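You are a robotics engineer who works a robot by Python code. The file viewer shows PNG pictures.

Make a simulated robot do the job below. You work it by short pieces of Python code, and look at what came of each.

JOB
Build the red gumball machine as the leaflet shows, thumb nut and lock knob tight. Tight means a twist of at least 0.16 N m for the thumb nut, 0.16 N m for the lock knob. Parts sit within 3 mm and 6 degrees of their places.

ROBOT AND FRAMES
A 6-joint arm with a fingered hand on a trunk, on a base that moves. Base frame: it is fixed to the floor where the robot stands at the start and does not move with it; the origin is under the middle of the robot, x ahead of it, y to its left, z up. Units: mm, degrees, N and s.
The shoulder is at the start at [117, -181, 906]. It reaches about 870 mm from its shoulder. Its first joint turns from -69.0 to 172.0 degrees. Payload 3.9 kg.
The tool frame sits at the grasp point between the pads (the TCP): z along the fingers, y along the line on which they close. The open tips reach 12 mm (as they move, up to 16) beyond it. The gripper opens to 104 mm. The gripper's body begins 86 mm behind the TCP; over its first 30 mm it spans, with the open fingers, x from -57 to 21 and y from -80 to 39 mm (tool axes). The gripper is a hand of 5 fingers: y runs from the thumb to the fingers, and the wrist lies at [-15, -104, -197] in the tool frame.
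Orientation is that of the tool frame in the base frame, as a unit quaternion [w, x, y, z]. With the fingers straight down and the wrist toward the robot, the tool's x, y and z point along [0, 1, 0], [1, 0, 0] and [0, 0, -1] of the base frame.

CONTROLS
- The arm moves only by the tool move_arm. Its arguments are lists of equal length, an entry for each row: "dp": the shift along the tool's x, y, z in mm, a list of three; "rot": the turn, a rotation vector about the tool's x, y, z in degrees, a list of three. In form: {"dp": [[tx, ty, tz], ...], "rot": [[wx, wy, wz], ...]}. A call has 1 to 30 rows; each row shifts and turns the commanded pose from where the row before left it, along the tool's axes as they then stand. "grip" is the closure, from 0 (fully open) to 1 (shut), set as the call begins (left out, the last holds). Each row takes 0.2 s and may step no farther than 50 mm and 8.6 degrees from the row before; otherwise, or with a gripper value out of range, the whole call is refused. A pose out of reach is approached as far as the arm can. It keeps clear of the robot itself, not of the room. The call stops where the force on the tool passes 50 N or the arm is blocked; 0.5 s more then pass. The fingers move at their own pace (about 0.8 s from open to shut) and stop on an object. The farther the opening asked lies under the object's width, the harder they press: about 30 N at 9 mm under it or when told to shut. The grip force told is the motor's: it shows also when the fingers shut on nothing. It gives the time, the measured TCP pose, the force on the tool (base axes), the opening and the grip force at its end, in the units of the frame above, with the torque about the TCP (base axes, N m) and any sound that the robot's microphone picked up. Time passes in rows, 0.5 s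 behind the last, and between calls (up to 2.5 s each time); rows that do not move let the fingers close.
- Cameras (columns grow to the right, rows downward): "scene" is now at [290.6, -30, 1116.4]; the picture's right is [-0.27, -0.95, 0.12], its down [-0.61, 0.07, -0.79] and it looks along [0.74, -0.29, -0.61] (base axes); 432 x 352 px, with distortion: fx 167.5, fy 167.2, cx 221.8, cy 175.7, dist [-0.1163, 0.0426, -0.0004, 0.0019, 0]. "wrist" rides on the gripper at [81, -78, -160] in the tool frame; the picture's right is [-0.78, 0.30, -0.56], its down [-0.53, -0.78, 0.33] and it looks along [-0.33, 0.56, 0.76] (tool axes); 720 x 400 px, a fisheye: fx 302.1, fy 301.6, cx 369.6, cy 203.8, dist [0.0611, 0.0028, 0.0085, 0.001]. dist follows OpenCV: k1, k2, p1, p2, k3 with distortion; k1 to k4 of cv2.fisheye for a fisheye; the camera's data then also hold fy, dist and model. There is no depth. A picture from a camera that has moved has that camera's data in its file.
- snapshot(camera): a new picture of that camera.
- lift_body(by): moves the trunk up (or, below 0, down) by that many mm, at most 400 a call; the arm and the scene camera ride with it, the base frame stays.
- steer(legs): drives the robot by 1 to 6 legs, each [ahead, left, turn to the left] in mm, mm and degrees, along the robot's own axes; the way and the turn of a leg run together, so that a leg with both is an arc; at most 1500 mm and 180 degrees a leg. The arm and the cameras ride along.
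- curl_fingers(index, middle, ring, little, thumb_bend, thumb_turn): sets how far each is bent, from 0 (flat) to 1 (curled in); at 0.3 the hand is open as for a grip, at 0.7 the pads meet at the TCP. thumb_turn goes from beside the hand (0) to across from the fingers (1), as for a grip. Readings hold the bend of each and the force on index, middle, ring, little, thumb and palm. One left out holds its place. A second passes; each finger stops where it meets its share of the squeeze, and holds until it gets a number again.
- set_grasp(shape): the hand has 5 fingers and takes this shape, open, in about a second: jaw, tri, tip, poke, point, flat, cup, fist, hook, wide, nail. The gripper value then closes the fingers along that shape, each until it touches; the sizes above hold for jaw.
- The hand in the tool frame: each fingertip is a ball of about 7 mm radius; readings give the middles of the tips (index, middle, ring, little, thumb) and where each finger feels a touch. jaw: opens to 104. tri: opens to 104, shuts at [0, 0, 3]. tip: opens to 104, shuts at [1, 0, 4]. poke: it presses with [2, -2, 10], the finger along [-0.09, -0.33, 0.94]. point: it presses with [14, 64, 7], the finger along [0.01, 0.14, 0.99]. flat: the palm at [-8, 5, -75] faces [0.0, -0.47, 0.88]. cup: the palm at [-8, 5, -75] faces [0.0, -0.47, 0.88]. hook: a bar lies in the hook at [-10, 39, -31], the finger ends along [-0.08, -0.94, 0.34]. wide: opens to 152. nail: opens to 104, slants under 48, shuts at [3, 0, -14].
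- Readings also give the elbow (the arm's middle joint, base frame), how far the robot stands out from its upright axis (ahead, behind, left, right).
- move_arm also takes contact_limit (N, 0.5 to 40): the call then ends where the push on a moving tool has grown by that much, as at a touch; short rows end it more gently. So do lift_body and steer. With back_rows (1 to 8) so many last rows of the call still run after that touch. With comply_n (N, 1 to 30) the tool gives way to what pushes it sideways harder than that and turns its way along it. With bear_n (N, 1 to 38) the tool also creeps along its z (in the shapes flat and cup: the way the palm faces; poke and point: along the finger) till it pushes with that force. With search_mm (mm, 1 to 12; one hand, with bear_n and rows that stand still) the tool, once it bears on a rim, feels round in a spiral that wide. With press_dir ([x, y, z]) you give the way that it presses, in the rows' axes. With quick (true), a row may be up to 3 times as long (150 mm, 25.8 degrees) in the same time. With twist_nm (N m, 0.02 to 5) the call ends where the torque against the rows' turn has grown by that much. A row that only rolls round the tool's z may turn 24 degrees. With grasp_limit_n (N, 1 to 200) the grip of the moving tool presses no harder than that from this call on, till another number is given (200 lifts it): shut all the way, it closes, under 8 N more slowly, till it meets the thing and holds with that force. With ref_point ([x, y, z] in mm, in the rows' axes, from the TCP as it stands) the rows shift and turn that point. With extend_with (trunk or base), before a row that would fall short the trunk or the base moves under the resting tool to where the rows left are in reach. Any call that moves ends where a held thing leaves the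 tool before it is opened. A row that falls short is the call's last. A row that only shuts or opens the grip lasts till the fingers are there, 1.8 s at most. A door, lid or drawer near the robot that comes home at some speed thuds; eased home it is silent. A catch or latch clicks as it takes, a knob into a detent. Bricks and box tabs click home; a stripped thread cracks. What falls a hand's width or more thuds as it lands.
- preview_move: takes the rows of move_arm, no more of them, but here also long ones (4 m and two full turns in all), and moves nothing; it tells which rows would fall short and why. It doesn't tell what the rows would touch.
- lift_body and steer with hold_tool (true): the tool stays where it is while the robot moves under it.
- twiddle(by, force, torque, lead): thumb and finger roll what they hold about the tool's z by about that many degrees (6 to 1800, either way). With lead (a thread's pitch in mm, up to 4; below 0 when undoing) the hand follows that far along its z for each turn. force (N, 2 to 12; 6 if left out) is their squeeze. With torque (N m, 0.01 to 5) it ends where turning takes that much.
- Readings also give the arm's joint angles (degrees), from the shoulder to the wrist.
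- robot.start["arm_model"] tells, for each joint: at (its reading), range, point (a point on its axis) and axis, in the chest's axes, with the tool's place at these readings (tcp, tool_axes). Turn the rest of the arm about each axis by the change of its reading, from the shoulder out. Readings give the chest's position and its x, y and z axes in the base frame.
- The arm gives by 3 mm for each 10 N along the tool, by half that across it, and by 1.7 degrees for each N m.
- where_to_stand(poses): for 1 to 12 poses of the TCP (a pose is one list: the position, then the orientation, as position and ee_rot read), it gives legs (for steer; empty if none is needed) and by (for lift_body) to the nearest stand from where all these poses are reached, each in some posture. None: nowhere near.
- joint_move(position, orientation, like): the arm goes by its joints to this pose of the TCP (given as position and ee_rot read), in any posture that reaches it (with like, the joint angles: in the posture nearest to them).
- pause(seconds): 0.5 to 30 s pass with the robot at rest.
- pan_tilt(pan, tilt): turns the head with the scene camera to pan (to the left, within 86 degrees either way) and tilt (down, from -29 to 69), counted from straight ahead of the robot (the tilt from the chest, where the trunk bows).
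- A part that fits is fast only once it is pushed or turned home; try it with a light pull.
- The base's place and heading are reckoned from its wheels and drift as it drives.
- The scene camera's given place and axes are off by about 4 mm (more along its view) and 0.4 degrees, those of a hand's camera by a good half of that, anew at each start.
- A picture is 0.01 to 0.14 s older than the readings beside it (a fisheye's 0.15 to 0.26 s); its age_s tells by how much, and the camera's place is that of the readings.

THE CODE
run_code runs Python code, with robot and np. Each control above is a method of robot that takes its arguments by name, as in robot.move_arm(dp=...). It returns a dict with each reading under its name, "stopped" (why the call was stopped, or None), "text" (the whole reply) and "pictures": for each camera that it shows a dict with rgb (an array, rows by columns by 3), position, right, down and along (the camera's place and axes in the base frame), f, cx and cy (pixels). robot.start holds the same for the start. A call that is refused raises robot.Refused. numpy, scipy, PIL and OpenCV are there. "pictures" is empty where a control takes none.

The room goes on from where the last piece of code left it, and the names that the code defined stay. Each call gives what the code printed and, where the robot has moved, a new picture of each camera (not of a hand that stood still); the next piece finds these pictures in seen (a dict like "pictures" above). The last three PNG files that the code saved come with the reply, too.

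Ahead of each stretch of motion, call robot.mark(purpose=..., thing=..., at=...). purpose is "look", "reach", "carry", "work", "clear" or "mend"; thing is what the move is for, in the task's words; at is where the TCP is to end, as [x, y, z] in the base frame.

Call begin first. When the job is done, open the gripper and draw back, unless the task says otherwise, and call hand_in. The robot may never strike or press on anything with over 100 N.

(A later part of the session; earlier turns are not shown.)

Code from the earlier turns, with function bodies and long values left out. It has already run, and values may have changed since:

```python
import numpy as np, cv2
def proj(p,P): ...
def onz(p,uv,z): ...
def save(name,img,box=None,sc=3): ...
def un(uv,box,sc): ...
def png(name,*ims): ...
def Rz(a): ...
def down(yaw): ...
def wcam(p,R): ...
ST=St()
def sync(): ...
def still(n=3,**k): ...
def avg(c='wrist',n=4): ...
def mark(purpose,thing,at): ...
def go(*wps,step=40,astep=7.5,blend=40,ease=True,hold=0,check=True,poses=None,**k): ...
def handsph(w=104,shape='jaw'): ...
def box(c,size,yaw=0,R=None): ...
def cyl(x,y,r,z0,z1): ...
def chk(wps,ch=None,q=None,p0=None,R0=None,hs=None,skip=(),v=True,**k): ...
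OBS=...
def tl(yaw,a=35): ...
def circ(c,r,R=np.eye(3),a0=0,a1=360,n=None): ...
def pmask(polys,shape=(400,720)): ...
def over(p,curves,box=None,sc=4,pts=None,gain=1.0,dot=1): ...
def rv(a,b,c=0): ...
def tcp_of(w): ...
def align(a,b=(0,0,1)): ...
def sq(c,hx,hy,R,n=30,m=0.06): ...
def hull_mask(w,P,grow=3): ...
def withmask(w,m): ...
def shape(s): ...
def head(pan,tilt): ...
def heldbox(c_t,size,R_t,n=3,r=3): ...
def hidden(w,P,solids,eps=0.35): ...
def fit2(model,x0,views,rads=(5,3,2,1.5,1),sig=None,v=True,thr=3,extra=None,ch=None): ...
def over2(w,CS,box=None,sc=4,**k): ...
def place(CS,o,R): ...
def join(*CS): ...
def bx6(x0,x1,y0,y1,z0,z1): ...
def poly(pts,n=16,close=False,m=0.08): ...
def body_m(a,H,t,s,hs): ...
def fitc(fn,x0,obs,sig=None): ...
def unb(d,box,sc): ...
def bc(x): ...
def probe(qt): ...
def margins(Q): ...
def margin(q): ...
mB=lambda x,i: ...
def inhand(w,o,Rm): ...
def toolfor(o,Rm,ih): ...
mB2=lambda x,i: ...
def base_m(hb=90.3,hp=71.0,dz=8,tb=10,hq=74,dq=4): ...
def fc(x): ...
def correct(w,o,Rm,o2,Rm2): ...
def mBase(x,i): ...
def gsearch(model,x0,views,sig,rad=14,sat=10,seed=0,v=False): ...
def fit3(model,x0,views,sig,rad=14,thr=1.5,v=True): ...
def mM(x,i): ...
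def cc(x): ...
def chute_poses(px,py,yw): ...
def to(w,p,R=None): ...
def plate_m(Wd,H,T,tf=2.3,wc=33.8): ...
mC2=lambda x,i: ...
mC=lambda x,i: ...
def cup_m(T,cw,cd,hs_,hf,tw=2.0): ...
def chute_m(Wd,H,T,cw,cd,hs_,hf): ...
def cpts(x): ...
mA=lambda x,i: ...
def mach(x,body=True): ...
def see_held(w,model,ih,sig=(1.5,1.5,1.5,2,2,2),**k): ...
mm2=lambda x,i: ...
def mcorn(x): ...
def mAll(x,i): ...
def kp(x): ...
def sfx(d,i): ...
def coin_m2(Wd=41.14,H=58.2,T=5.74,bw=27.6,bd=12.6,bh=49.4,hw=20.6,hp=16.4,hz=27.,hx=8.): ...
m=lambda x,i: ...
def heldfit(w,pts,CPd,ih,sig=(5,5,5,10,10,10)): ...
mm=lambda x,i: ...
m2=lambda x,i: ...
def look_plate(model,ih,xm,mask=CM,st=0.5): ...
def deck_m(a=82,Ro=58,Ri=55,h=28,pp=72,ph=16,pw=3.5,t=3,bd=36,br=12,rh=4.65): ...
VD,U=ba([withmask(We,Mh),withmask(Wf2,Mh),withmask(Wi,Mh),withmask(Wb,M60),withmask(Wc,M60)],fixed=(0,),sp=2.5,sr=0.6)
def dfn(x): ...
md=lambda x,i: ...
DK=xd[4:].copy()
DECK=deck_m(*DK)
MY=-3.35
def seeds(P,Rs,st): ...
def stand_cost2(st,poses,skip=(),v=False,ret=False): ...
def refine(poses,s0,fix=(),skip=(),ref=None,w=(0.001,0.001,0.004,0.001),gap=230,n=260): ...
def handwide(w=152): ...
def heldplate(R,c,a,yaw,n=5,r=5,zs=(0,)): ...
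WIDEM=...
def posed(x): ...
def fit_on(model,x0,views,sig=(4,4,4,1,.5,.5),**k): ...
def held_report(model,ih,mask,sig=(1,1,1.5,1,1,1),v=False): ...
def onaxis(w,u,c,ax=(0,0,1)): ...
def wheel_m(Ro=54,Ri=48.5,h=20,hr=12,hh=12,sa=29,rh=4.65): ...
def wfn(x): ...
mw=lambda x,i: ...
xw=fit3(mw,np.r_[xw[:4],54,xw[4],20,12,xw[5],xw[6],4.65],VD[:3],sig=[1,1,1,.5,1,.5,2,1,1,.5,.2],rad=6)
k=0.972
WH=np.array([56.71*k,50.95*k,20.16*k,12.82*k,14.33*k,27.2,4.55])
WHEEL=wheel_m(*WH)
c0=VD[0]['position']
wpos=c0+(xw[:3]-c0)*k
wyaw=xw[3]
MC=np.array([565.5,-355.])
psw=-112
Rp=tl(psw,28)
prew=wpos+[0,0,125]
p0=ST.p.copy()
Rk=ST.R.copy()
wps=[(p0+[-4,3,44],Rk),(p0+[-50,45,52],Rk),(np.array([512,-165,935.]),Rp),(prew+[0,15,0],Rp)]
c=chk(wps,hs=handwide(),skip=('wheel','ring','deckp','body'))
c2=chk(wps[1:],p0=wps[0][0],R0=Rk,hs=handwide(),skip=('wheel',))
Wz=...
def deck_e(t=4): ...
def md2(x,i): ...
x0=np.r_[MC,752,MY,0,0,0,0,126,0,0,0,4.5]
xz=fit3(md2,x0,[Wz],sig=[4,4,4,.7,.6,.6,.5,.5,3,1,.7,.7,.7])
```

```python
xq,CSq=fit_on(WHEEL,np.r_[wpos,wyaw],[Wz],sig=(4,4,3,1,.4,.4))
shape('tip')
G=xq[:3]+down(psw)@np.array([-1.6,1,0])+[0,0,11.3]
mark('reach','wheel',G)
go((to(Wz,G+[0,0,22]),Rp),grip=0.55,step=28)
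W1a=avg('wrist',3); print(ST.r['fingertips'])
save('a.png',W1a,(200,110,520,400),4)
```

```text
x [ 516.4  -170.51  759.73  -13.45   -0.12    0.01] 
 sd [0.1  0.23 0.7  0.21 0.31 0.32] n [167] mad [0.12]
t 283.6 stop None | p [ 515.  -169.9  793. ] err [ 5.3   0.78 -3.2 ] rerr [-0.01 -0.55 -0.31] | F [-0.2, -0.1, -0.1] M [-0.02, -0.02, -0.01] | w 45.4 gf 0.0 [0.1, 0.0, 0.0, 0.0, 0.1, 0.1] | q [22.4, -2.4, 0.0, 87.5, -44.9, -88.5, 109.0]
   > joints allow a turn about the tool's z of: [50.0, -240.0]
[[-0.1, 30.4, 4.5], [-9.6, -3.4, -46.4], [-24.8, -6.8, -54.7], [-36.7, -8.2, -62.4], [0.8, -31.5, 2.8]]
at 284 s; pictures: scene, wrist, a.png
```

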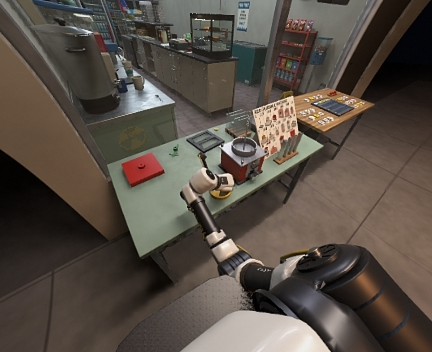

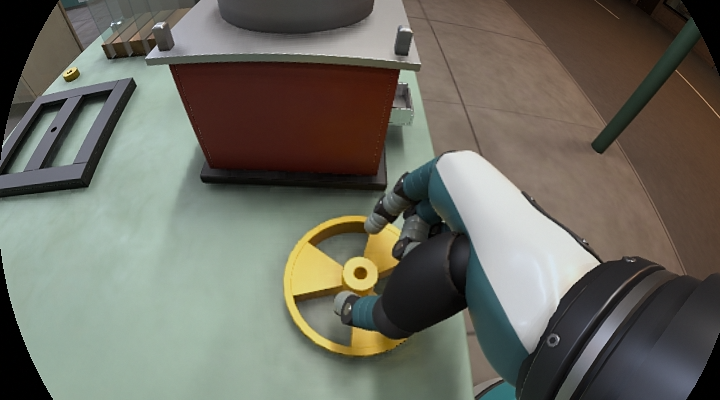

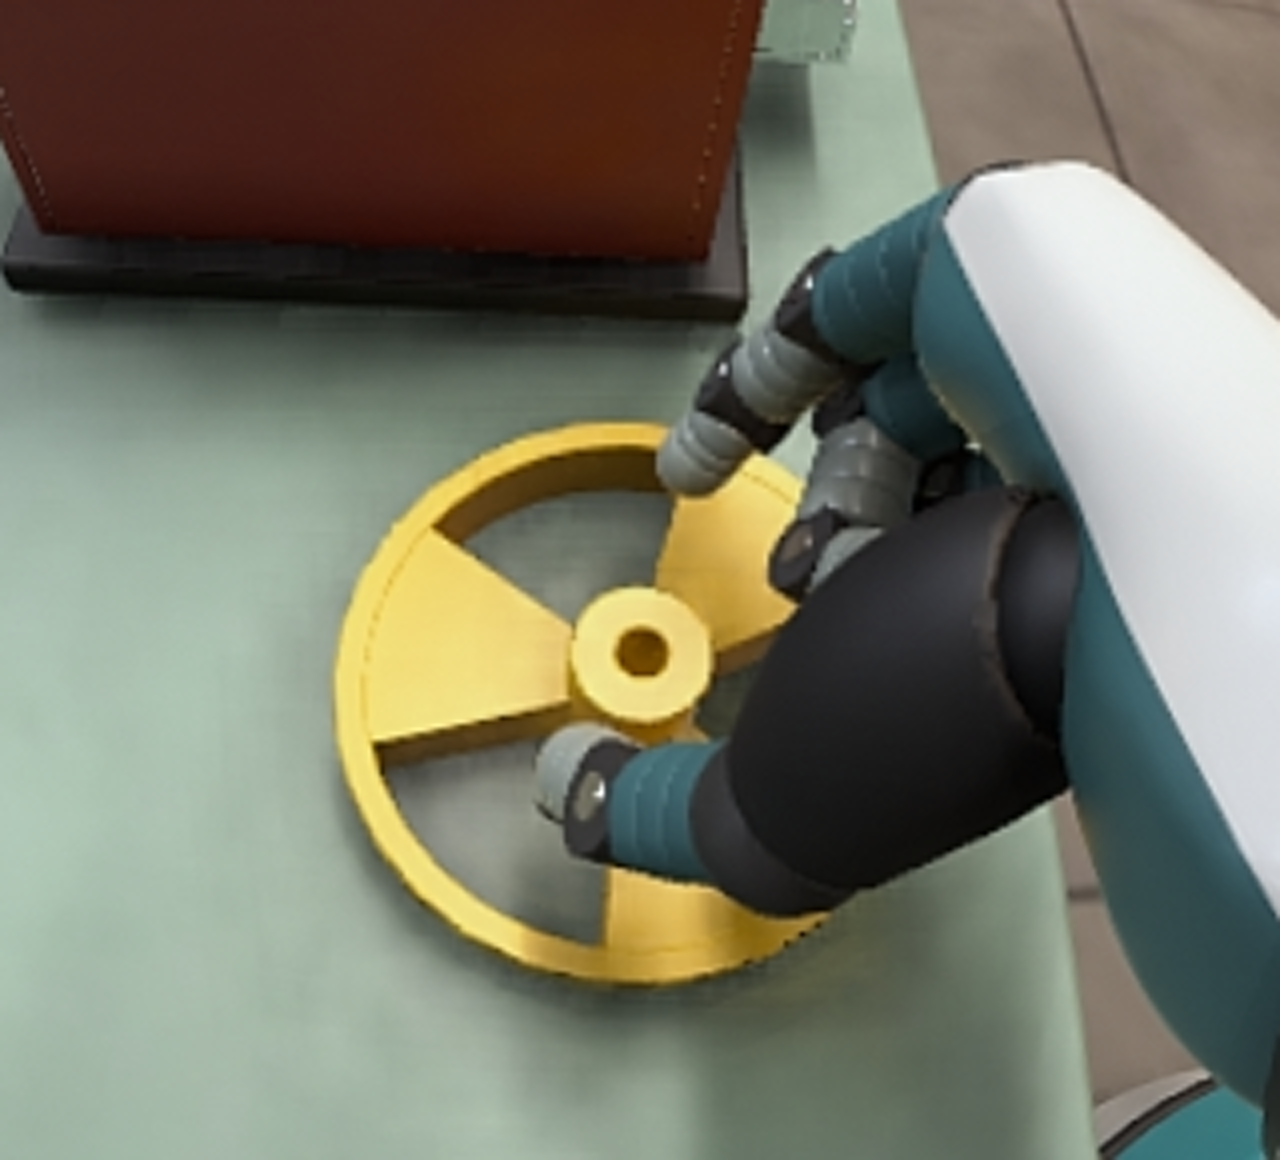

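```python
sync()
TM45=pmask([[(331,300),(338,288),(362,292),(378,292),(384,275),(392,262),(389,250),(399,228),(396,218),(378,237),(366,236),(361,224),(374,200),(402,172),(440,150),(470,148),(530,195),(600,255),(720,280),(720,400),(510,400),(480,370),(465,310),(400,342),(372,334),(340,327)]])
W1a['mask']=TM45
xq2,CSq=fit_on(WHEEL,xq,[W1a],sig=(3,3,3,1,.4,.4))
def tips_rel(w,x,idx=(0,4)):
    p,R=tcp_of(w); T=np.array(ST.r['fingertips'])[list(idx)]@R.T+p-x[:3]; return T
T=tips_rel(W1a,xq2); print(T,T.mean(0), T.mean(0)@down(psw))
png('a.png',over2(W1a,CSq,(275,200,425,365),6))
```

```text
x [ 516.22 -167.79  757.69  -13.44    0.13   -0.08] 
 sd [0.09 0.15 0.47 0.24 0.24 0.3 ] n [128] mad [0.14]
[[-10.69 -30.7   29.52]
 [ 12.77  26.57  31.8 ]] [ 1.04 -2.06 30.66] [  1.74   1.52 -30.66]
box (275, 200, 425, 365) sc 6
at 284 s; pictures: a.png
```

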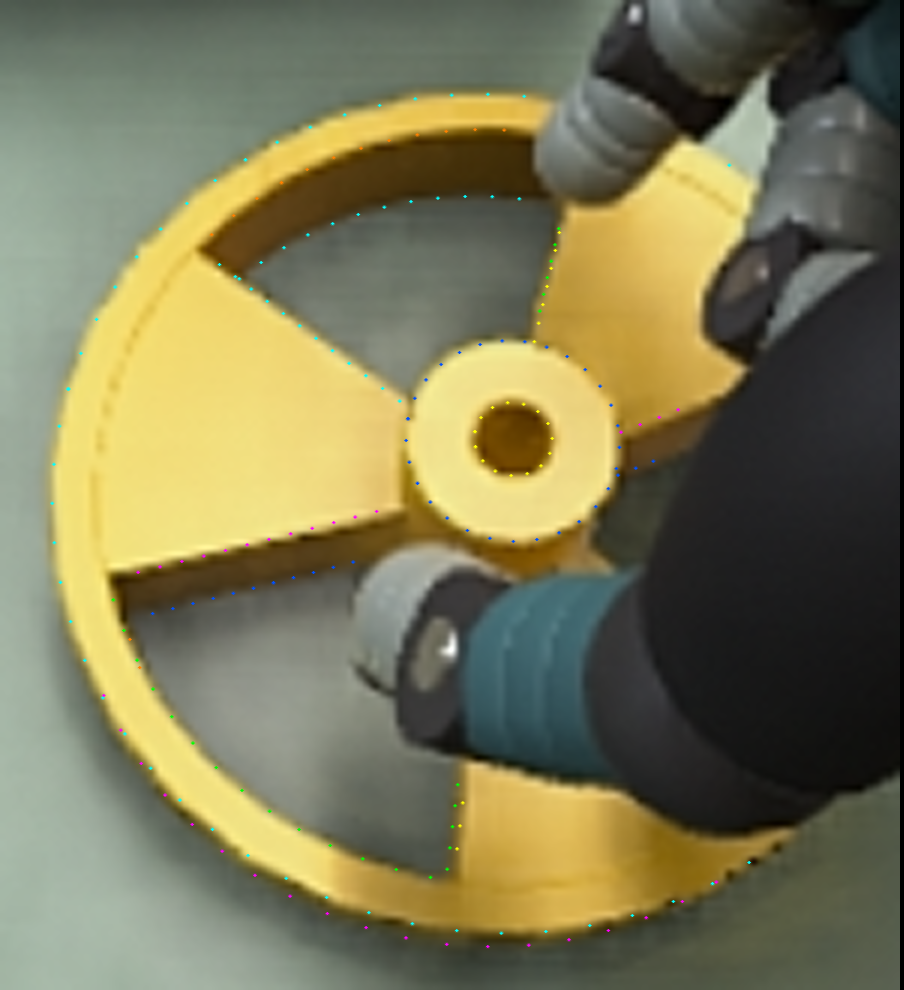

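```python
def balls(w,idx=(0,4),r=7):
    p,R=tcp_of(w); out=[]
    for t in np.array(ST.r['fingertips'])[list(idx)]@R.T+p:
        out.append(circ(t,r,align([0,0,1],t-w['position']),n=30))
    return out
png('b.png',over(W1a,balls(W1a),(320,200,410,330),7))
Rk=ST.R.copy(); p0=ST.p.copy(); m_=T.mean(0)
r=go((p0+[-m_[0],-m_[1],-12],Rk),(p0+[-m_[0],-m_[1],-23.5],Rk),step=5,blend=4,contact_limit=2,grip=0.62)
W1b=avg('wrist',3); W1b['mask']=cv2.dilate(TM45,np.ones((9,9),np.uint8))
xq3,CSq=fit_on(WHEEL,xq2,[W1b],sig=(2,2,2,1,.4,.4)); T=tips_rel(W1b,xq3); print(T,T.mean(0))
png('a.png',over(W1b,balls(W1b),(310,200,420,330),7))
```

```text
box (320, 200, 410, 330) sc 7
t 285.6 stop stopped in row 6: the force on the tool changed by as much as was asked; the commanded pose now lies on the row's line, as far along as the tool got | p [ 513.  -169.   773.2] err [-0.96 -1.16  3.7 ] rerr [ 0.02  0.11 -0.01] | F [-0.5, 0.6, -0.7] M [0.0, 0.0, 0.0] | w 38.9 gf 0.0 [0.0, 0.0, 0.0, 0.1, 0.0, 0.0] | q [21.2, -2.4, 0.0, 85.3, -45.1, -86.0, 111.4]
   > joints allow a turn about the tool's z of: [60.0, -240.0]
   > stopped in row 6: the force on the tool changed by as much as was asked; the commanded pose now lies on the row's line, as far along as the tool got
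x [ 515.35 -168.21  760.29  -13.44   -0.05   -0.14] 
 sd [0.09 0.15 0.39 0.27 0.21 0.33] n [109] mad [0.1]
[[-10.93 -26.18   9.16]
 [  9.63  25.37  10.15]] [-0.65 -0.41  9.66]
box (310, 200, 420, 330) sc 7
at 286 s; pictures: scene, wrist, b.png, a.png
```

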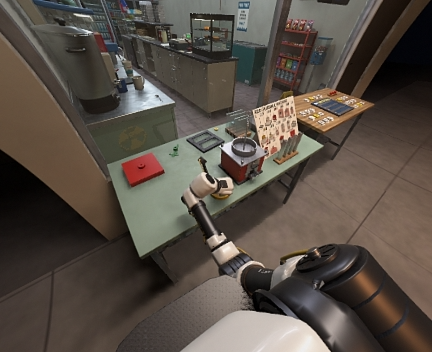

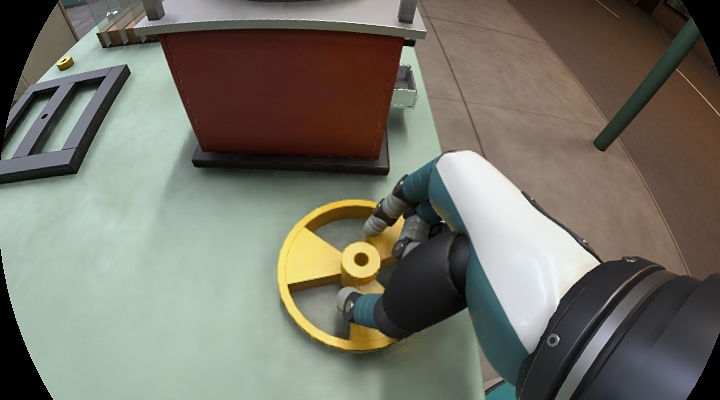

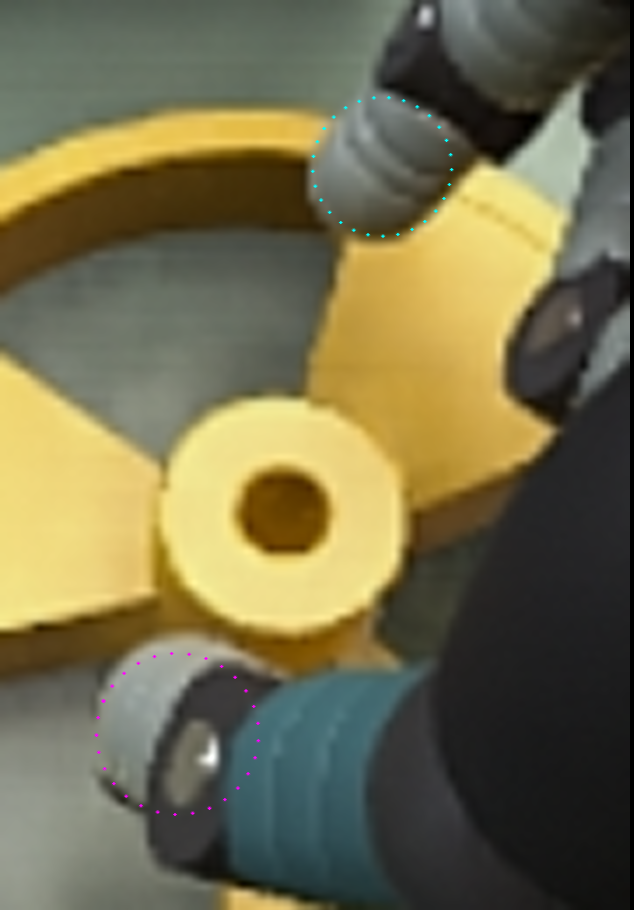

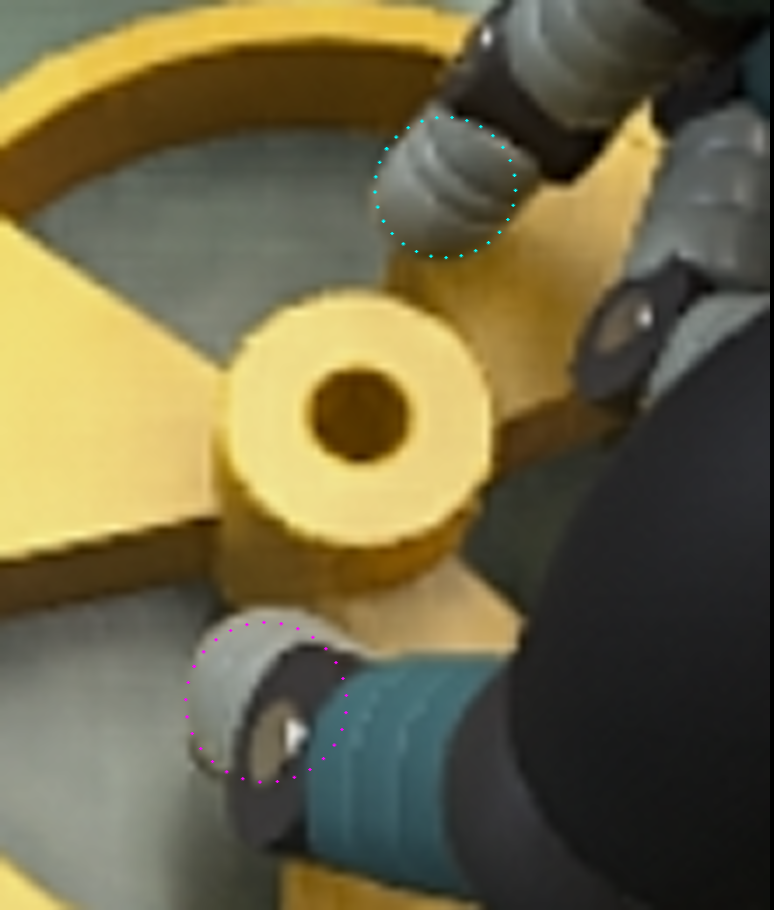

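```python
p0=ST.p+[0.6,0.3,-1.6]
go(poses=[(p0,Rk)]); 
still(1,grip=1,grasp_limit_n=16)
mark('carry','wheel',p0+[0,0,25])
go(poses=[(p0+[0,0,z],Rk) for z in(0,0,2,6,12,19,25,25,25)])
PM2=pmask([[(336,290),(343,279),(362,280),(376,285),(384,275),(392,262),(389,250),(399,228),(396,220),(376,246),(363,243),(359,232),(372,204),(400,174),(440,150),(470,148),(530,195),(600,255),(720,280),(720,400),(510,400),(480,370),(465,310),(400,338),(372,326),(342,314)]])
ihw=inhand(W1b,*posed(xq3)); ihw=(ihw[0]+Rk.T@np.array([0,0,1.6]),ihw[1])
W1c,o,Rr,CS,ihw=held_report(WHEEL,ihw,PM2,sig=(1.5,1.5,1.5,3,3,2))
png('a.png',over2(W1c,CS,(265,185,430,365),6))
```

```text
t 286.2 stop None | p [ 513.3 -168.6  772.9] err [-0.3  0.1  1.3] rerr [-0.09  0.13 -0.03] | F [-0.8, -0.3, 2.0] M [-0.06, 0.03, -0.01] | w 39.4 gf 0.2 [2.3, 0.0, 0.1, 0.0, 0.0, 0.1] | q [21.2, -2.5, 0.0, 85.0, -45.3, -85.9, 111.6]
   > touch: [[-4.3, 29.6, 11.4], -, -, -, -]
   > joints allow a turn about the tool's z of: [60.0, -240.0]
t 287.6 stop None | p [ 512.5 -168.   771.8] err [-1.1  0.7  0.2] rerr [ 0.02  0.11 -0.01] | F [0.1, 0.4, 1.7] M [-0.01, 0.01, -0.02] | w 22.5 gf 6.7 [12.3, 0.0, 0.1, 0.0, 10.6, 0.0] | q [21.2, -2.5, 0.0, 85.0, -45.2, -85.9, 111.6]
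   > mean force: [-0.24, -0.55, 2.71]
   > touch: [[0.8, 12.7, 5.7], -, -, -, [-1.1, -13.8, 2.1]]
   > joints allow a turn about the tool's z of: [60.0, -240.0]
t 289.5 stop None | p [ 512.8 -167.7  796.9] err [-0.8  1.   0.3] rerr [ 0.16  0.08 -0.09] | F [1.1, 0.1, -0.8] M [-0.01, -0.04, -0.04] | w 21.3 gf 15.8 [12.9, 0.0, 0.0, 0.0, 13.0, 0.0] | q [22.4, -2.7, 0.0, 88.4, -45.2, -89.1, 108.4]
   > mean force: [-0.13, 0.15, -0.59]
   > touch: [[1.8, 11.6, 4.3], -, -, -, [-1.7, -13.3, 1.2]]
   > joints allow a turn about the tool's z of: [50.0, -230.0]
held [ 513.9  -169.11  785.81] [ 0.42  0.47 -7.78]
tip heights [ 9.65 57.89 56.39 54.51  9.13] tcp [-1.51 -0.31 11.37]
box (265, 185, 430, 365) sc 6
at 290 s; pictures: scene, wrist, a.png
```

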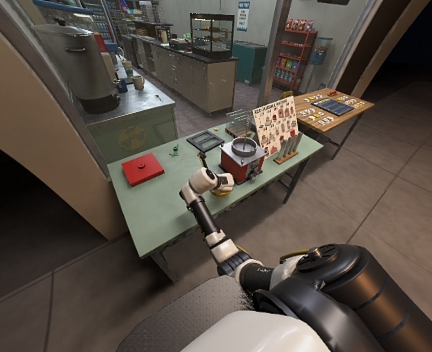

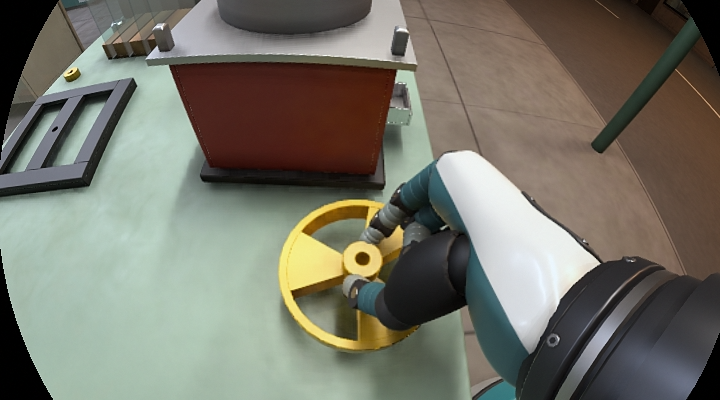

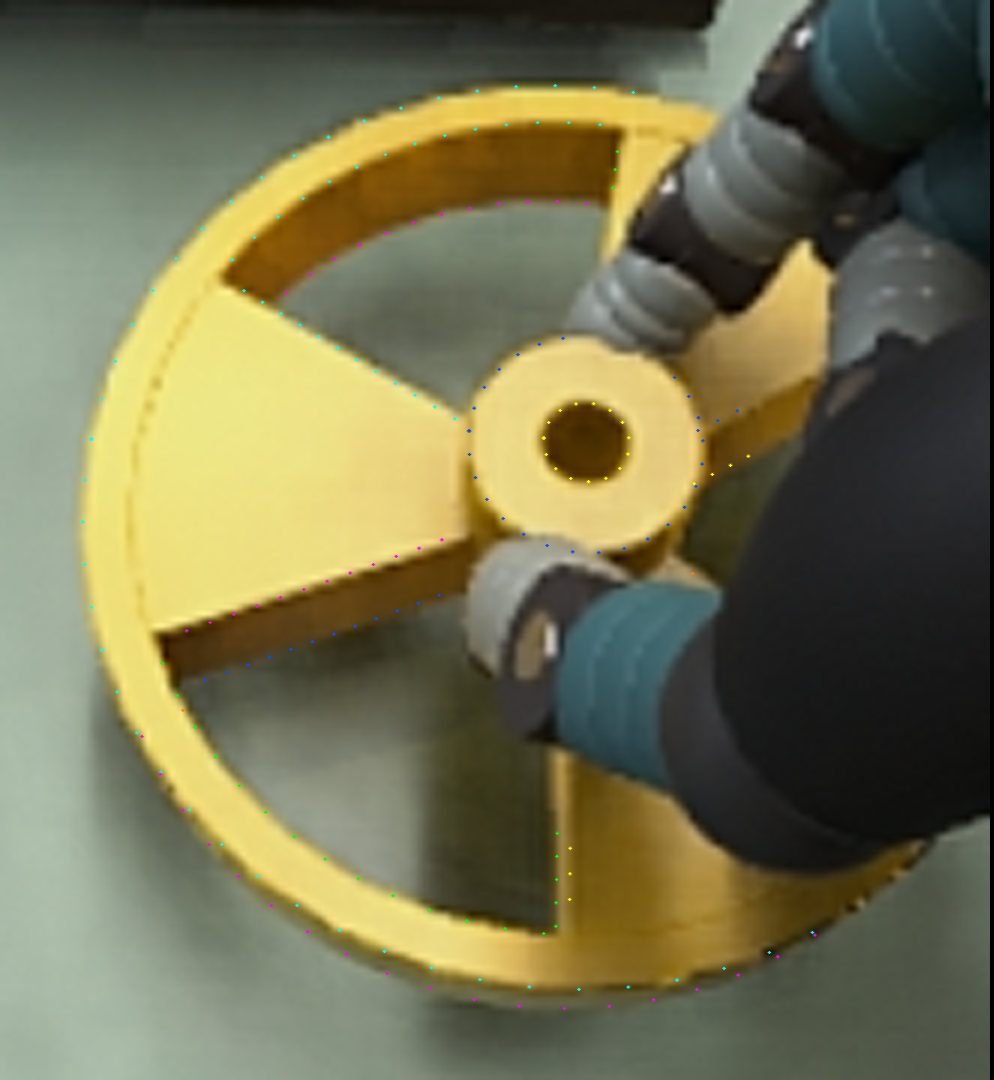

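```python
MY=-3.5; tipP=np.array([565.5,-355.3,1083.])
Rw_t=Rz(MY+60); pT,RT=toolfor(np.r_[tipP[:2],1114.5],Rw_t,ihw); print(pT)
hsw=np.r_[handsph(25,'tip'),np.c_[circ([0,0,-15],50,n=12)@ihw[1].T+ihw[0],np.full(12,5)]]
im=W1c['rgb'].copy()
for a,dd in[(-22,52),(-35,52),(-28,48),(-30,85)]:
    p1=pT-Rz(a)[:,0]*dd; u=proj(wcam(p1,RT),[tipP,tipP-[0,0,60]]); cv2.polylines(im,[u.astype(np.int32)],False,(255,0,0),1); print(a,dd,u[0].round(),end=' ')
    c=chk([(ST.p+[5,0,90],ST.R),(np.array([545,-205,1070.]),tl(-80,28)),(p1+[5,50,2],Rz(-12)@RT),(p1,RT)],hs=hsw,skip=('wheel','table'))
save('a.png',im,(265,185,430,365),4)
```

```text
[ 564.92 -356.73 1125.87]
-22 52 [349. 223.] err 0.0 sv 48 margin 2 dq 17 q [ 52.  55.  94.  50. -94.  51.] {'rod': (14, 47), 'deckp': (36, 46), 'pin-11': (43, 46), 'body': (50, 46)}
-35 52 [363. 223.] err 0.0 sv 51 margin 2 dq 16 q [ 52.  53.  95.  48. -95.  51.] {'rod': (13, 46), 'deckp': (36, 46), 'pin-11': (43, 46), 'body': (50, 46)}
-28 48 [356. 227.] err 0.0 sv 51 margin 2 dq 16 q [ 53.  53.  93.  48. -95.  50.] {'rod': (13, 46), 'deckp': (36, 46), 'pin-11': (43, 46), 'body': (50, 46)}
-30 85 [358. 191.] err 0.0 sv 31 margin 0 dq 20 q [ 41.  66. 104.  60. -88.  61.] {'rod': (33, 46), 'deckp': (36, 46), 'pin-11': (43, 46), 'body': (50, 46)}
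at 290 s; pictures: a.png
```

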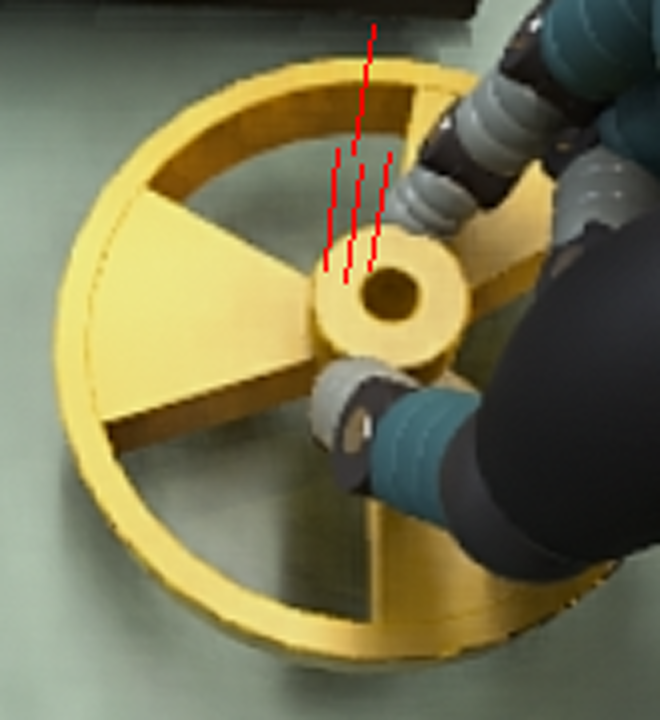

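```python
p1=pT-Rz(-16)[:,0]*43
wps=[(ST.p+[10,5,70],ST.R),(np.array([585,-200,1060.]),tl(-75,28)),(np.array([555,-270,1127.]),Rz(-5)@RT),(p1,RT)]
c=chk(wps,hs=hsw,skip=('wheel','table'),blend=30)
if c['err']<.5:
    mark('carry','wheel',pT)
    go(*wps,step=32,astep=6,blend=30)
    W1d,o,Rr,CS,ihw2=held_report(WHEEL,ihw,PM2,sig=(1,1,1,2,2,2))
    png('a.png',over(W1d,[circ(tipP,3.8)],(250,150,450,370),5))
```

```text
err 0.0 sv 52 margin 8 dq 14 q [ 54.  53.  90.  47. -94.  48.] {'rod': (13, 46), 'deckp': (40, 46), 'pin-11': (51, 45), 'body': (52, 46)}
t 293.5 stop None | p [ 524.  -346.1 1125. ] err [ 0.41 -1.22 -0.87] rerr [-0.    0.14 -0.12] | F [0.1, -0.2, -1.5] M [0.0, -0.01, 0.0] | w 21.2 gf 16.1 [13.7, 0.1, 0.1, 0.0, 13.6, 0.0] | q [54.7, 51.9, 0.0, 90.4, 46.6, -94.7, 47.7]
   > touch: [[2.7, 12.3, 4.4], -, -, -, [1.7, -13.8, 1.3]]
   > joints allow a turn about the tool's z of: [30.0, -90.0]
held [ 526.24 -342.93 1114.43] [ 1.36 -1.77 56.08]
tip heights [ 9.27 57.93 56.84 55.26  9.  ] tcp [-3.65  0.36 10.55]
box (250, 150, 450, 370) sc 5
at 294 s; pictures: scene, wrist, a.png
```

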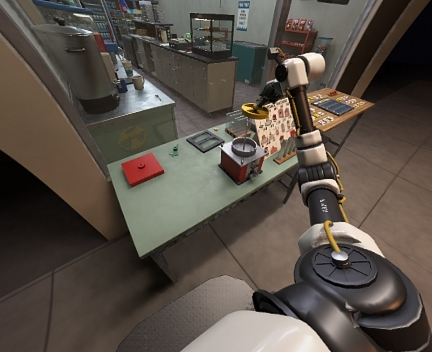

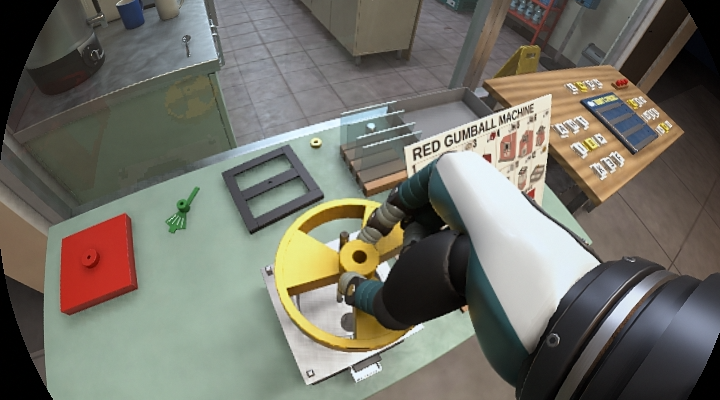

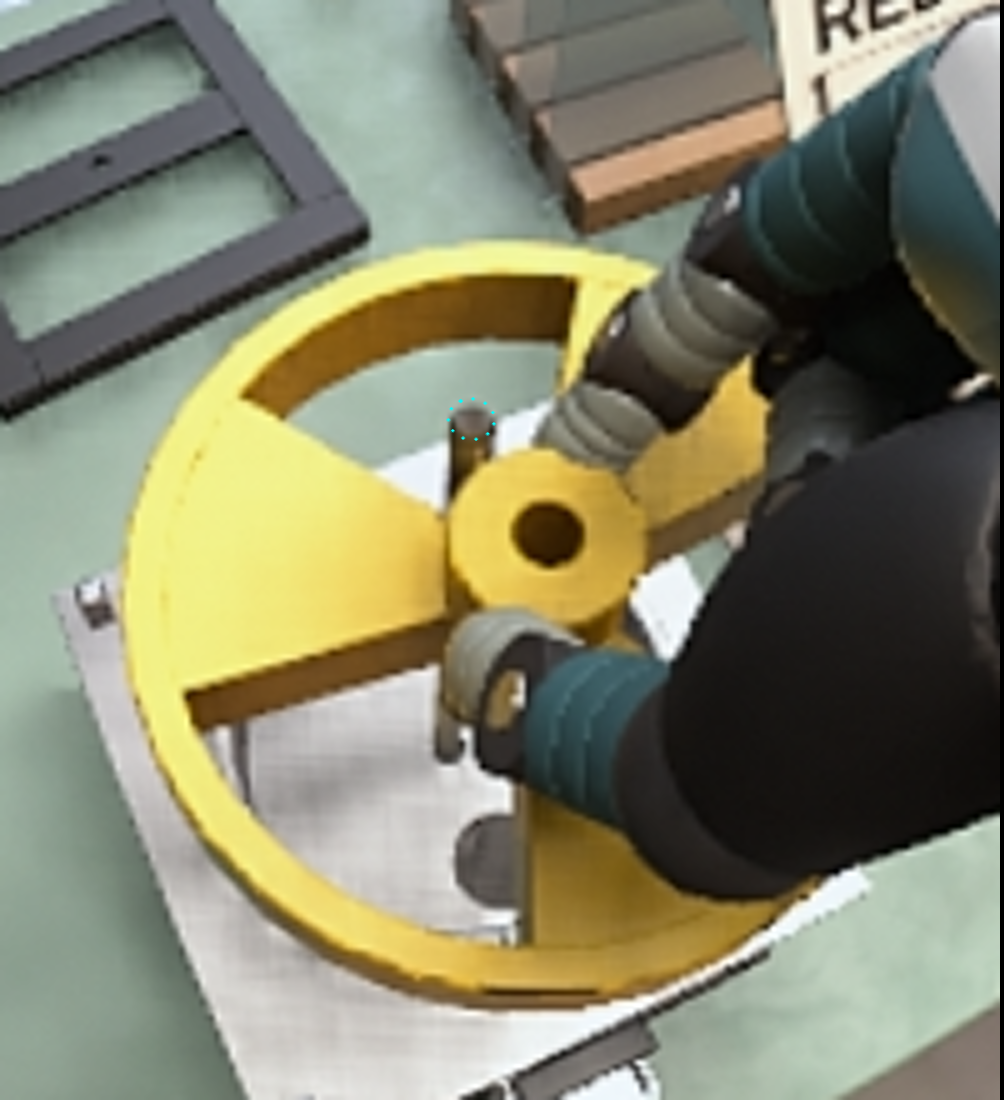

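```python
def wheel_mask(w,o,Rr,base): return np.maximum(base,hull_mask(w,np.r_[circ(o,55.5,Rr),circ(o-Rr[:,2]*19.6,55.5,Rr)],2))
xk,CSk=fit_on(DECK,[565.5,-355.3,880,MY+180],[withmask(W1d,wheel_mask(W1d,o,Rr,PM2))],sig=(2,2,3,.5,.2,.2))
ut=un((471,423),(250,150),5); uf=un((450,752),(250,150),5)
print('foot',onz(W1d,uf,xk[2]),'tip',onz(W1d,ut,xk[2]+202.8),onaxis(W1d,ut,xk[:3]))
png('a.png',over2(W1d,CSk,(250,220,450,400),5))
```

```text
x [ 565.19 -356.29  880.02  176.41   -0.03   -0.03] 
 sd [0.25 0.21 2.09 0.16 0.25 0.25] n [68] mad [0.09]
foot [ 564.12 -355.95  880.02] tip [ 564.84 -354.97 1082.82] (np.float64(200.887202181101), np.float64(0.9245936049768944))
box (250, 220, 450, 400) sc 5
at 294 s; pictures: a.png
```

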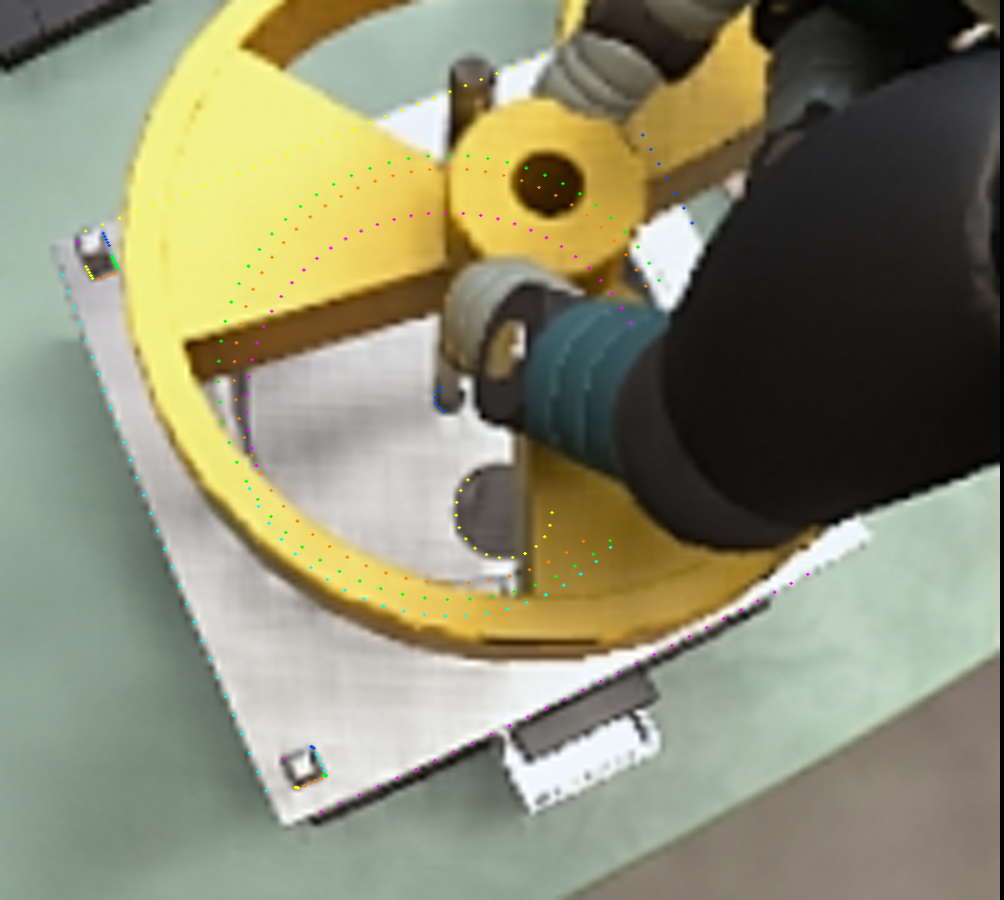

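```python
tq=np.array([565.1,-355.3,1082.2]); dtip=tq-xk[:3]
pc,Rcm=correct(W1d,o,Rr,tq+[0,0,19.6+4],Rz(xk[3]-120))
go((pc+[0,0,4],Rcm),(pc,Rcm),step=14,blend=5,hold=1)
W1e,o,Rr,CS,ihw3=held_report(WHEEL,ihw2,PM2,sig=(1,1,1,2,2,2))
xk2,CSk=fit_on(DECK,xk,[withmask(W1e,wheel_mask(W1e,o,Rr,PM2))],sig=(2,2,2,.5,.1,.1))
print('bore bottom - tip',o-Rr[:,2]*19.6-(xk2[:3]+dtip))
png('a.png',over2(W1e,join(CS,CSk),(250,170,450,400),5))
```

```text
t 295.2 stop None | p [ 563.8 -355.5 1116.9] err [ 1.36  1.36 -0.45] rerr [-0.13 -0.03 -0.15] | F [-0.3, -0.1, -1.2] M [-0.01, -0.03, 0.01] | w 21.2 gf 15.7 [13.8, 0.1, 0.1, 0.1, 13.8, 0.1] | q [62.0, 43.0, 0.0, 79.9, 35.5, -92.7, 38.9]
   > touch: [[2.5, 12.1, 4.1], -, -, -, [0.7, -13.3, 1.8]]
   > joints allow a turn about the tool's z of: [70.0, -70.0]
held [ 566.32 -353.37 1106.05] [-0.25 -0.09 56.9 ]
tip heights [ 9.2  57.95 56.87 55.3   9.08] tcp [-3.48  0.41 10.55]
x [ 564.52 -356.26  880.36  176.55    0.02   -0.1 ] 
 sd [0.19 0.14 1.02 0.13 0.12 0.12] n [141] mad [0.18]
bore bottom - tip [1.98 1.87 3.91]
box (250, 170, 450, 400) sc 5
at 295 s; pictures: scene, wrist, a.png
```

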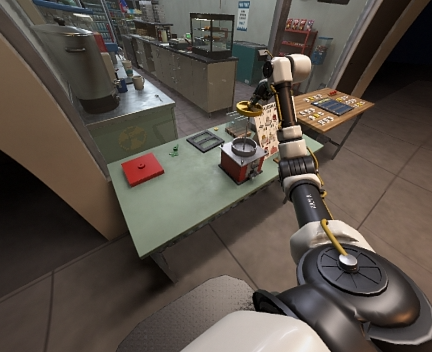

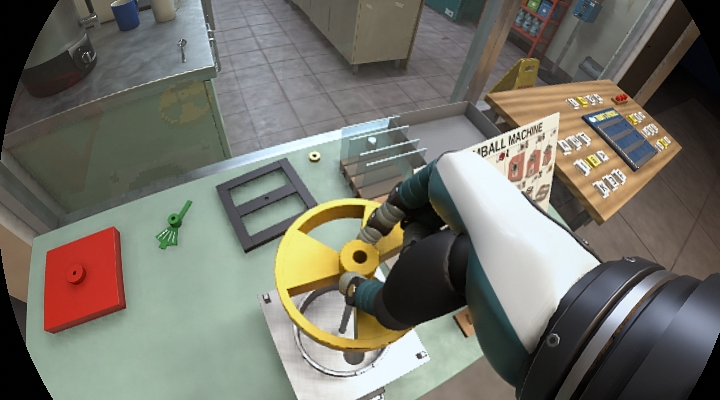

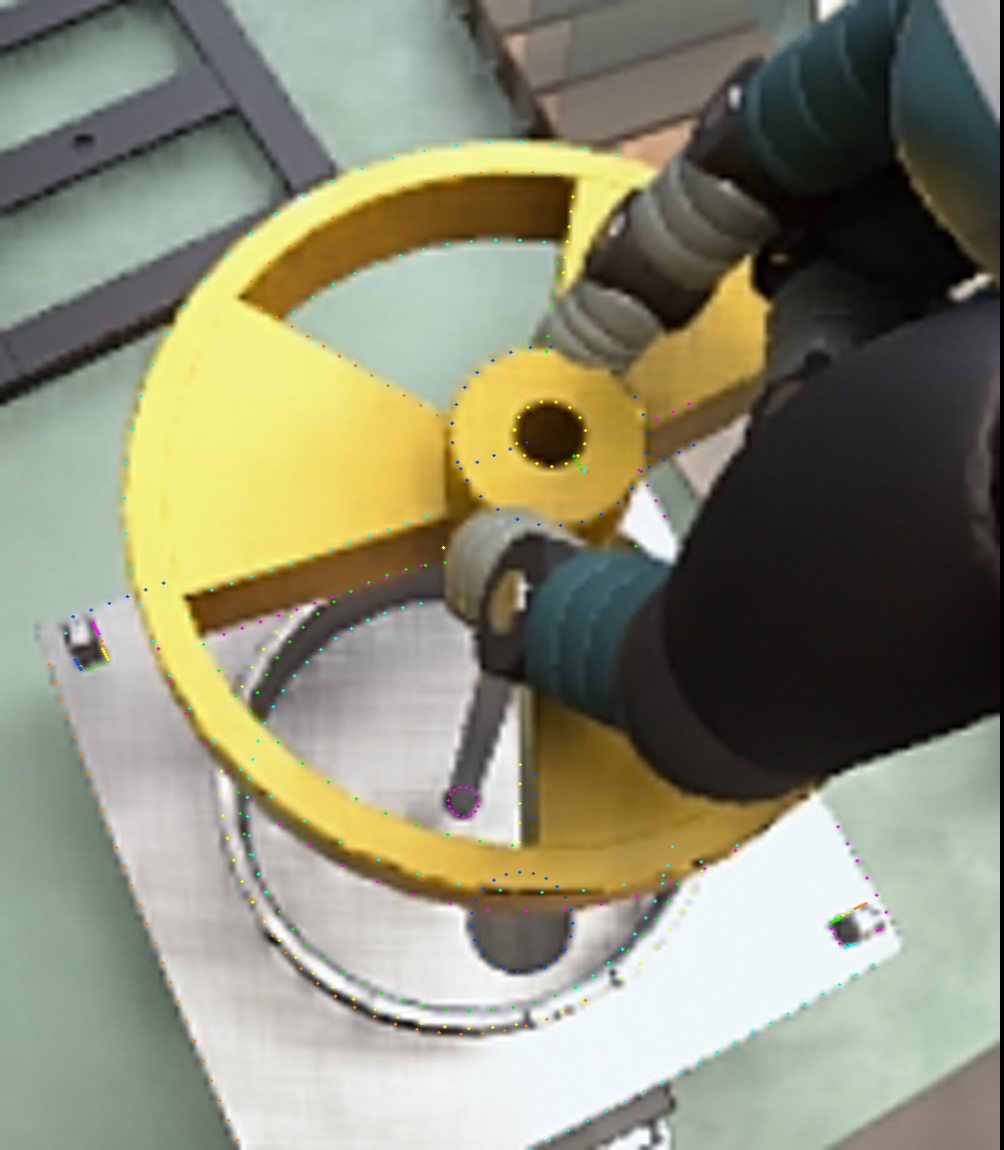

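```python
p0=ST.p+[-1.8,-1.9,-1]; Rk=ST.R.copy()
r=go(poses=[(p0+[0,0,z],Rk) for z in(0,-0.5,-2,-4,-6,-8,-11,-14,-18)],contact_limit=2.5)
W1f,o,Rr,CS,ihw4=held_report(WHEEL,ihw3,PM2,sig=(1,1,1,2,2,2))
xk3,CSk=fit_on(DECK,xk2,[withmask(W1f,wheel_mask(W1f,o,Rr,PM2))],sig=(2,2,2,.5,.1,.1))
print('bore bottom - tip',o-Rr[:,2]*19.6-(xk3[:3]+dtip))
```

```text
t 297.4 stop None | p [ 561.2 -356.3 1097.7] err [ 0.56  2.46 -0.65] rerr [-0.13 -0.03 -0.15] | F [-0.7, 0.5, -0.7] M [0.02, 0.03, -0.01] | w 21.2 gf 16.2 [13.8, 0.0, 0.0, 0.0, 13.9, 0.0] | q [58.1, 44.4, 0.0, 81.5, 37.3, -90.3, 40.1]
   > touch: [[3.0, 12.1, 4.3], -, -, -, [1.1, -13.9, 1.7]]
   > joints allow a turn about the tool's z of: [80.0, -70.0]
held [ 564.77 -355.   1086.16] [-0.42 -0.6  57.04]
tip heights [ 9.39 58.43 57.48 56.01  9.26] tcp [-3.32  0.36 10.77]
x [ 565.17 -356.13  875.97  176.59   -0.     -0.07] 
 sd [0.17 0.14 1.01 0.13 0.12 0.12] n [146] mad [0.22]
bore bottom - tip [ -0.08   0.25 -11.58]
at 297 s; pictures: scene, wrist
```

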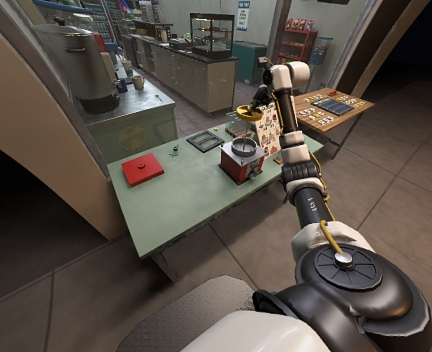

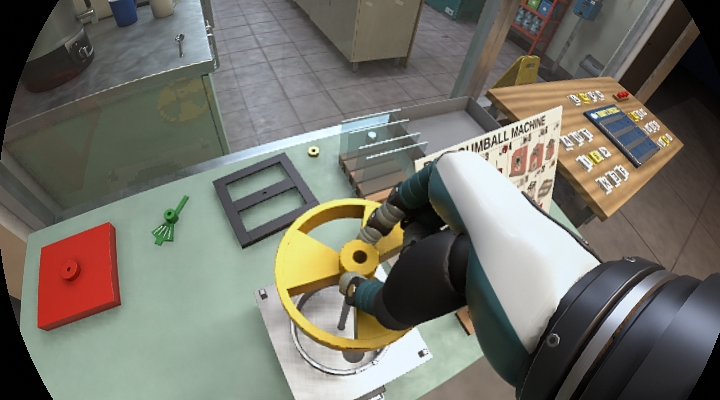

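```python
p0=ST.p.copy(); Rk=ST.R.copy()
mark('carry','wheel',p0+[0,0,-188])
r=go((p0+[0,0,-150],Rk),step=12,comply_n=1.2,contact_limit=5)
W1g,o,Rr,CS,ihw4=held_report(WHEEL,ihw4,PM2,sig=(1,1,1,2,2,2))
xk3,CSk=fit_on(DECK,xk2,[withmask(W1g,wheel_mask(W1g,o,Rr,PM2))],sig=(2,2,3,.5,.4,.4))
print('rel',o-xk3[:3])
```

```text
t 303.8 stop None | p [ 561.9 -357.2  947.6] err [ 1.26  1.56 -0.75] rerr [-0.13 -0.03 -0.15] | F [-0.8, 1.5, -1.5] M [0.07, 0.05, 0.03] | w 21.2 gf 16.6 [13.4, 0.1, 0.0, 0.0, 14.6, 0.0] | q [36.7, 45.3, 0.0, 82.7, 39.9, -70.2, 43.0]
   > touch: [[1.6, 11.5, 4.0], -, -, -, [-0.8, -11.7, 2.4]]
   > joints allow a turn about the tool's z of: [80.0, -70.0]
held [ 564.84 -355.14  937.28] [-1.41 -0.85 64.11]
tip heights [ 9.24 59.02 58.29 56.98  8.32] tcp [-2.15  0.36 10.9 ]
x [ 565.45 -355.61  876.96  176.63   -0.01   -1.2 ] 
 sd [0.11 0.13 0.49 0.11 0.28 0.2 ] n [102] mad [0.15]
rel [-0.61  0.47 60.32]
at 304 s; pictures: scene, wrist
```

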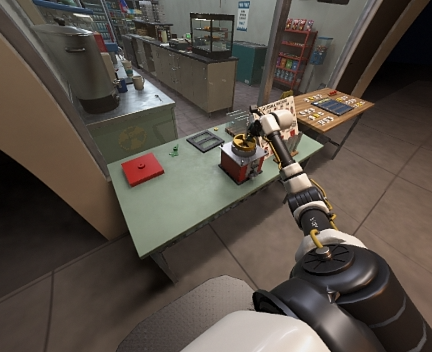

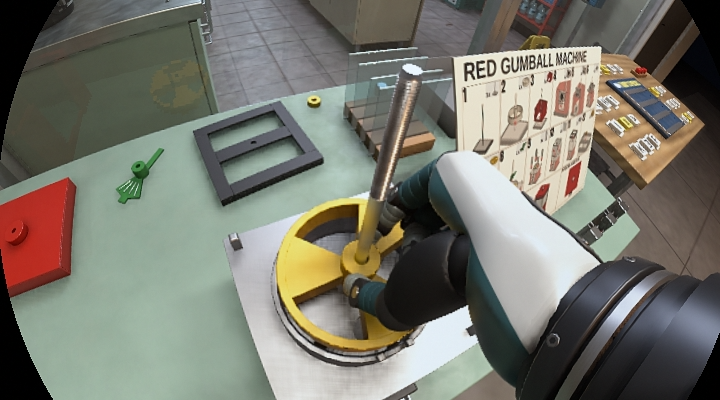

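```python
p0=ST.p.copy(); Rk=ST.R.copy(); cen=p0+(o-tcp_of(W1g)[0]); Rr7=Rz(-7.5)
p1=cen+Rr7@(p0-cen)+[-0.3,0.5,0]
r=go((p1+[0,0,-20],Rr7@Rk),(p1+[0,0,-47],Rr7@Rk),step=5,blend=3,ease=False,contact_limit=3.5)
W1h,o,Rr,CS,ihw4=held_report(WHEEL,ihw4,PM2,sig=(1,1,1,2,2,3))
xk3,CSk=fit_on(DECK,xk3,[withmask(W1h,wheel_mask(W1h,o,Rr,PM2))],sig=(2,2,3,.5,.4,.4))
print('rel',o-xk3[:3]); save('a.png',W1h,(210,150,480,400),4)
```

```text
t 306.3 stop stopped in row 10: the force on the tool changed by as much as was asked; the commanded pose now lies on the row's line, as far along as the tool got | p [ 561.8 -357.2  911.1] err [ 0.42 -0.72 10.5 ] rerr [0.17 0.08 0.26] | F [1.0, 0.6, 1.5] M [0.02, -0.01, 0.02] | w 21.5 gf 16.3 [14.4, 0.0, 0.0, 0.1, 14.3, 0.1] | q [32.7, 42.1, 0.0, 83.2, 30.9, -67.4, 51.3]
   > touch: [[1.1, 11.1, 4.0], -, -, -, [-0.2, -12.1, 2.6]]
   > joints allow a turn about the tool's z of: [80.0, -80.0]
   > stopped in row 10: the force on the tool changed by as much as was asked; the commanded pose now lies on the row's line, as far along as the tool got
held [ 564.29 -355.08  900.43] [-0.37 -0.28 56.35]
tip heights [10.41 59.5  58.54 57.05  9.18] tcp [-2.54  1.18 11.85]
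x [ 565.21 -355.32  880.17  176.49   -0.21   -0.05] 
 sd [0.12 0.1  0.32 0.1  0.19 0.22] n [103] mad [0.15]
rel [-0.92  0.24 20.26]
at 306 s; pictures: scene, wrist, a.png
```

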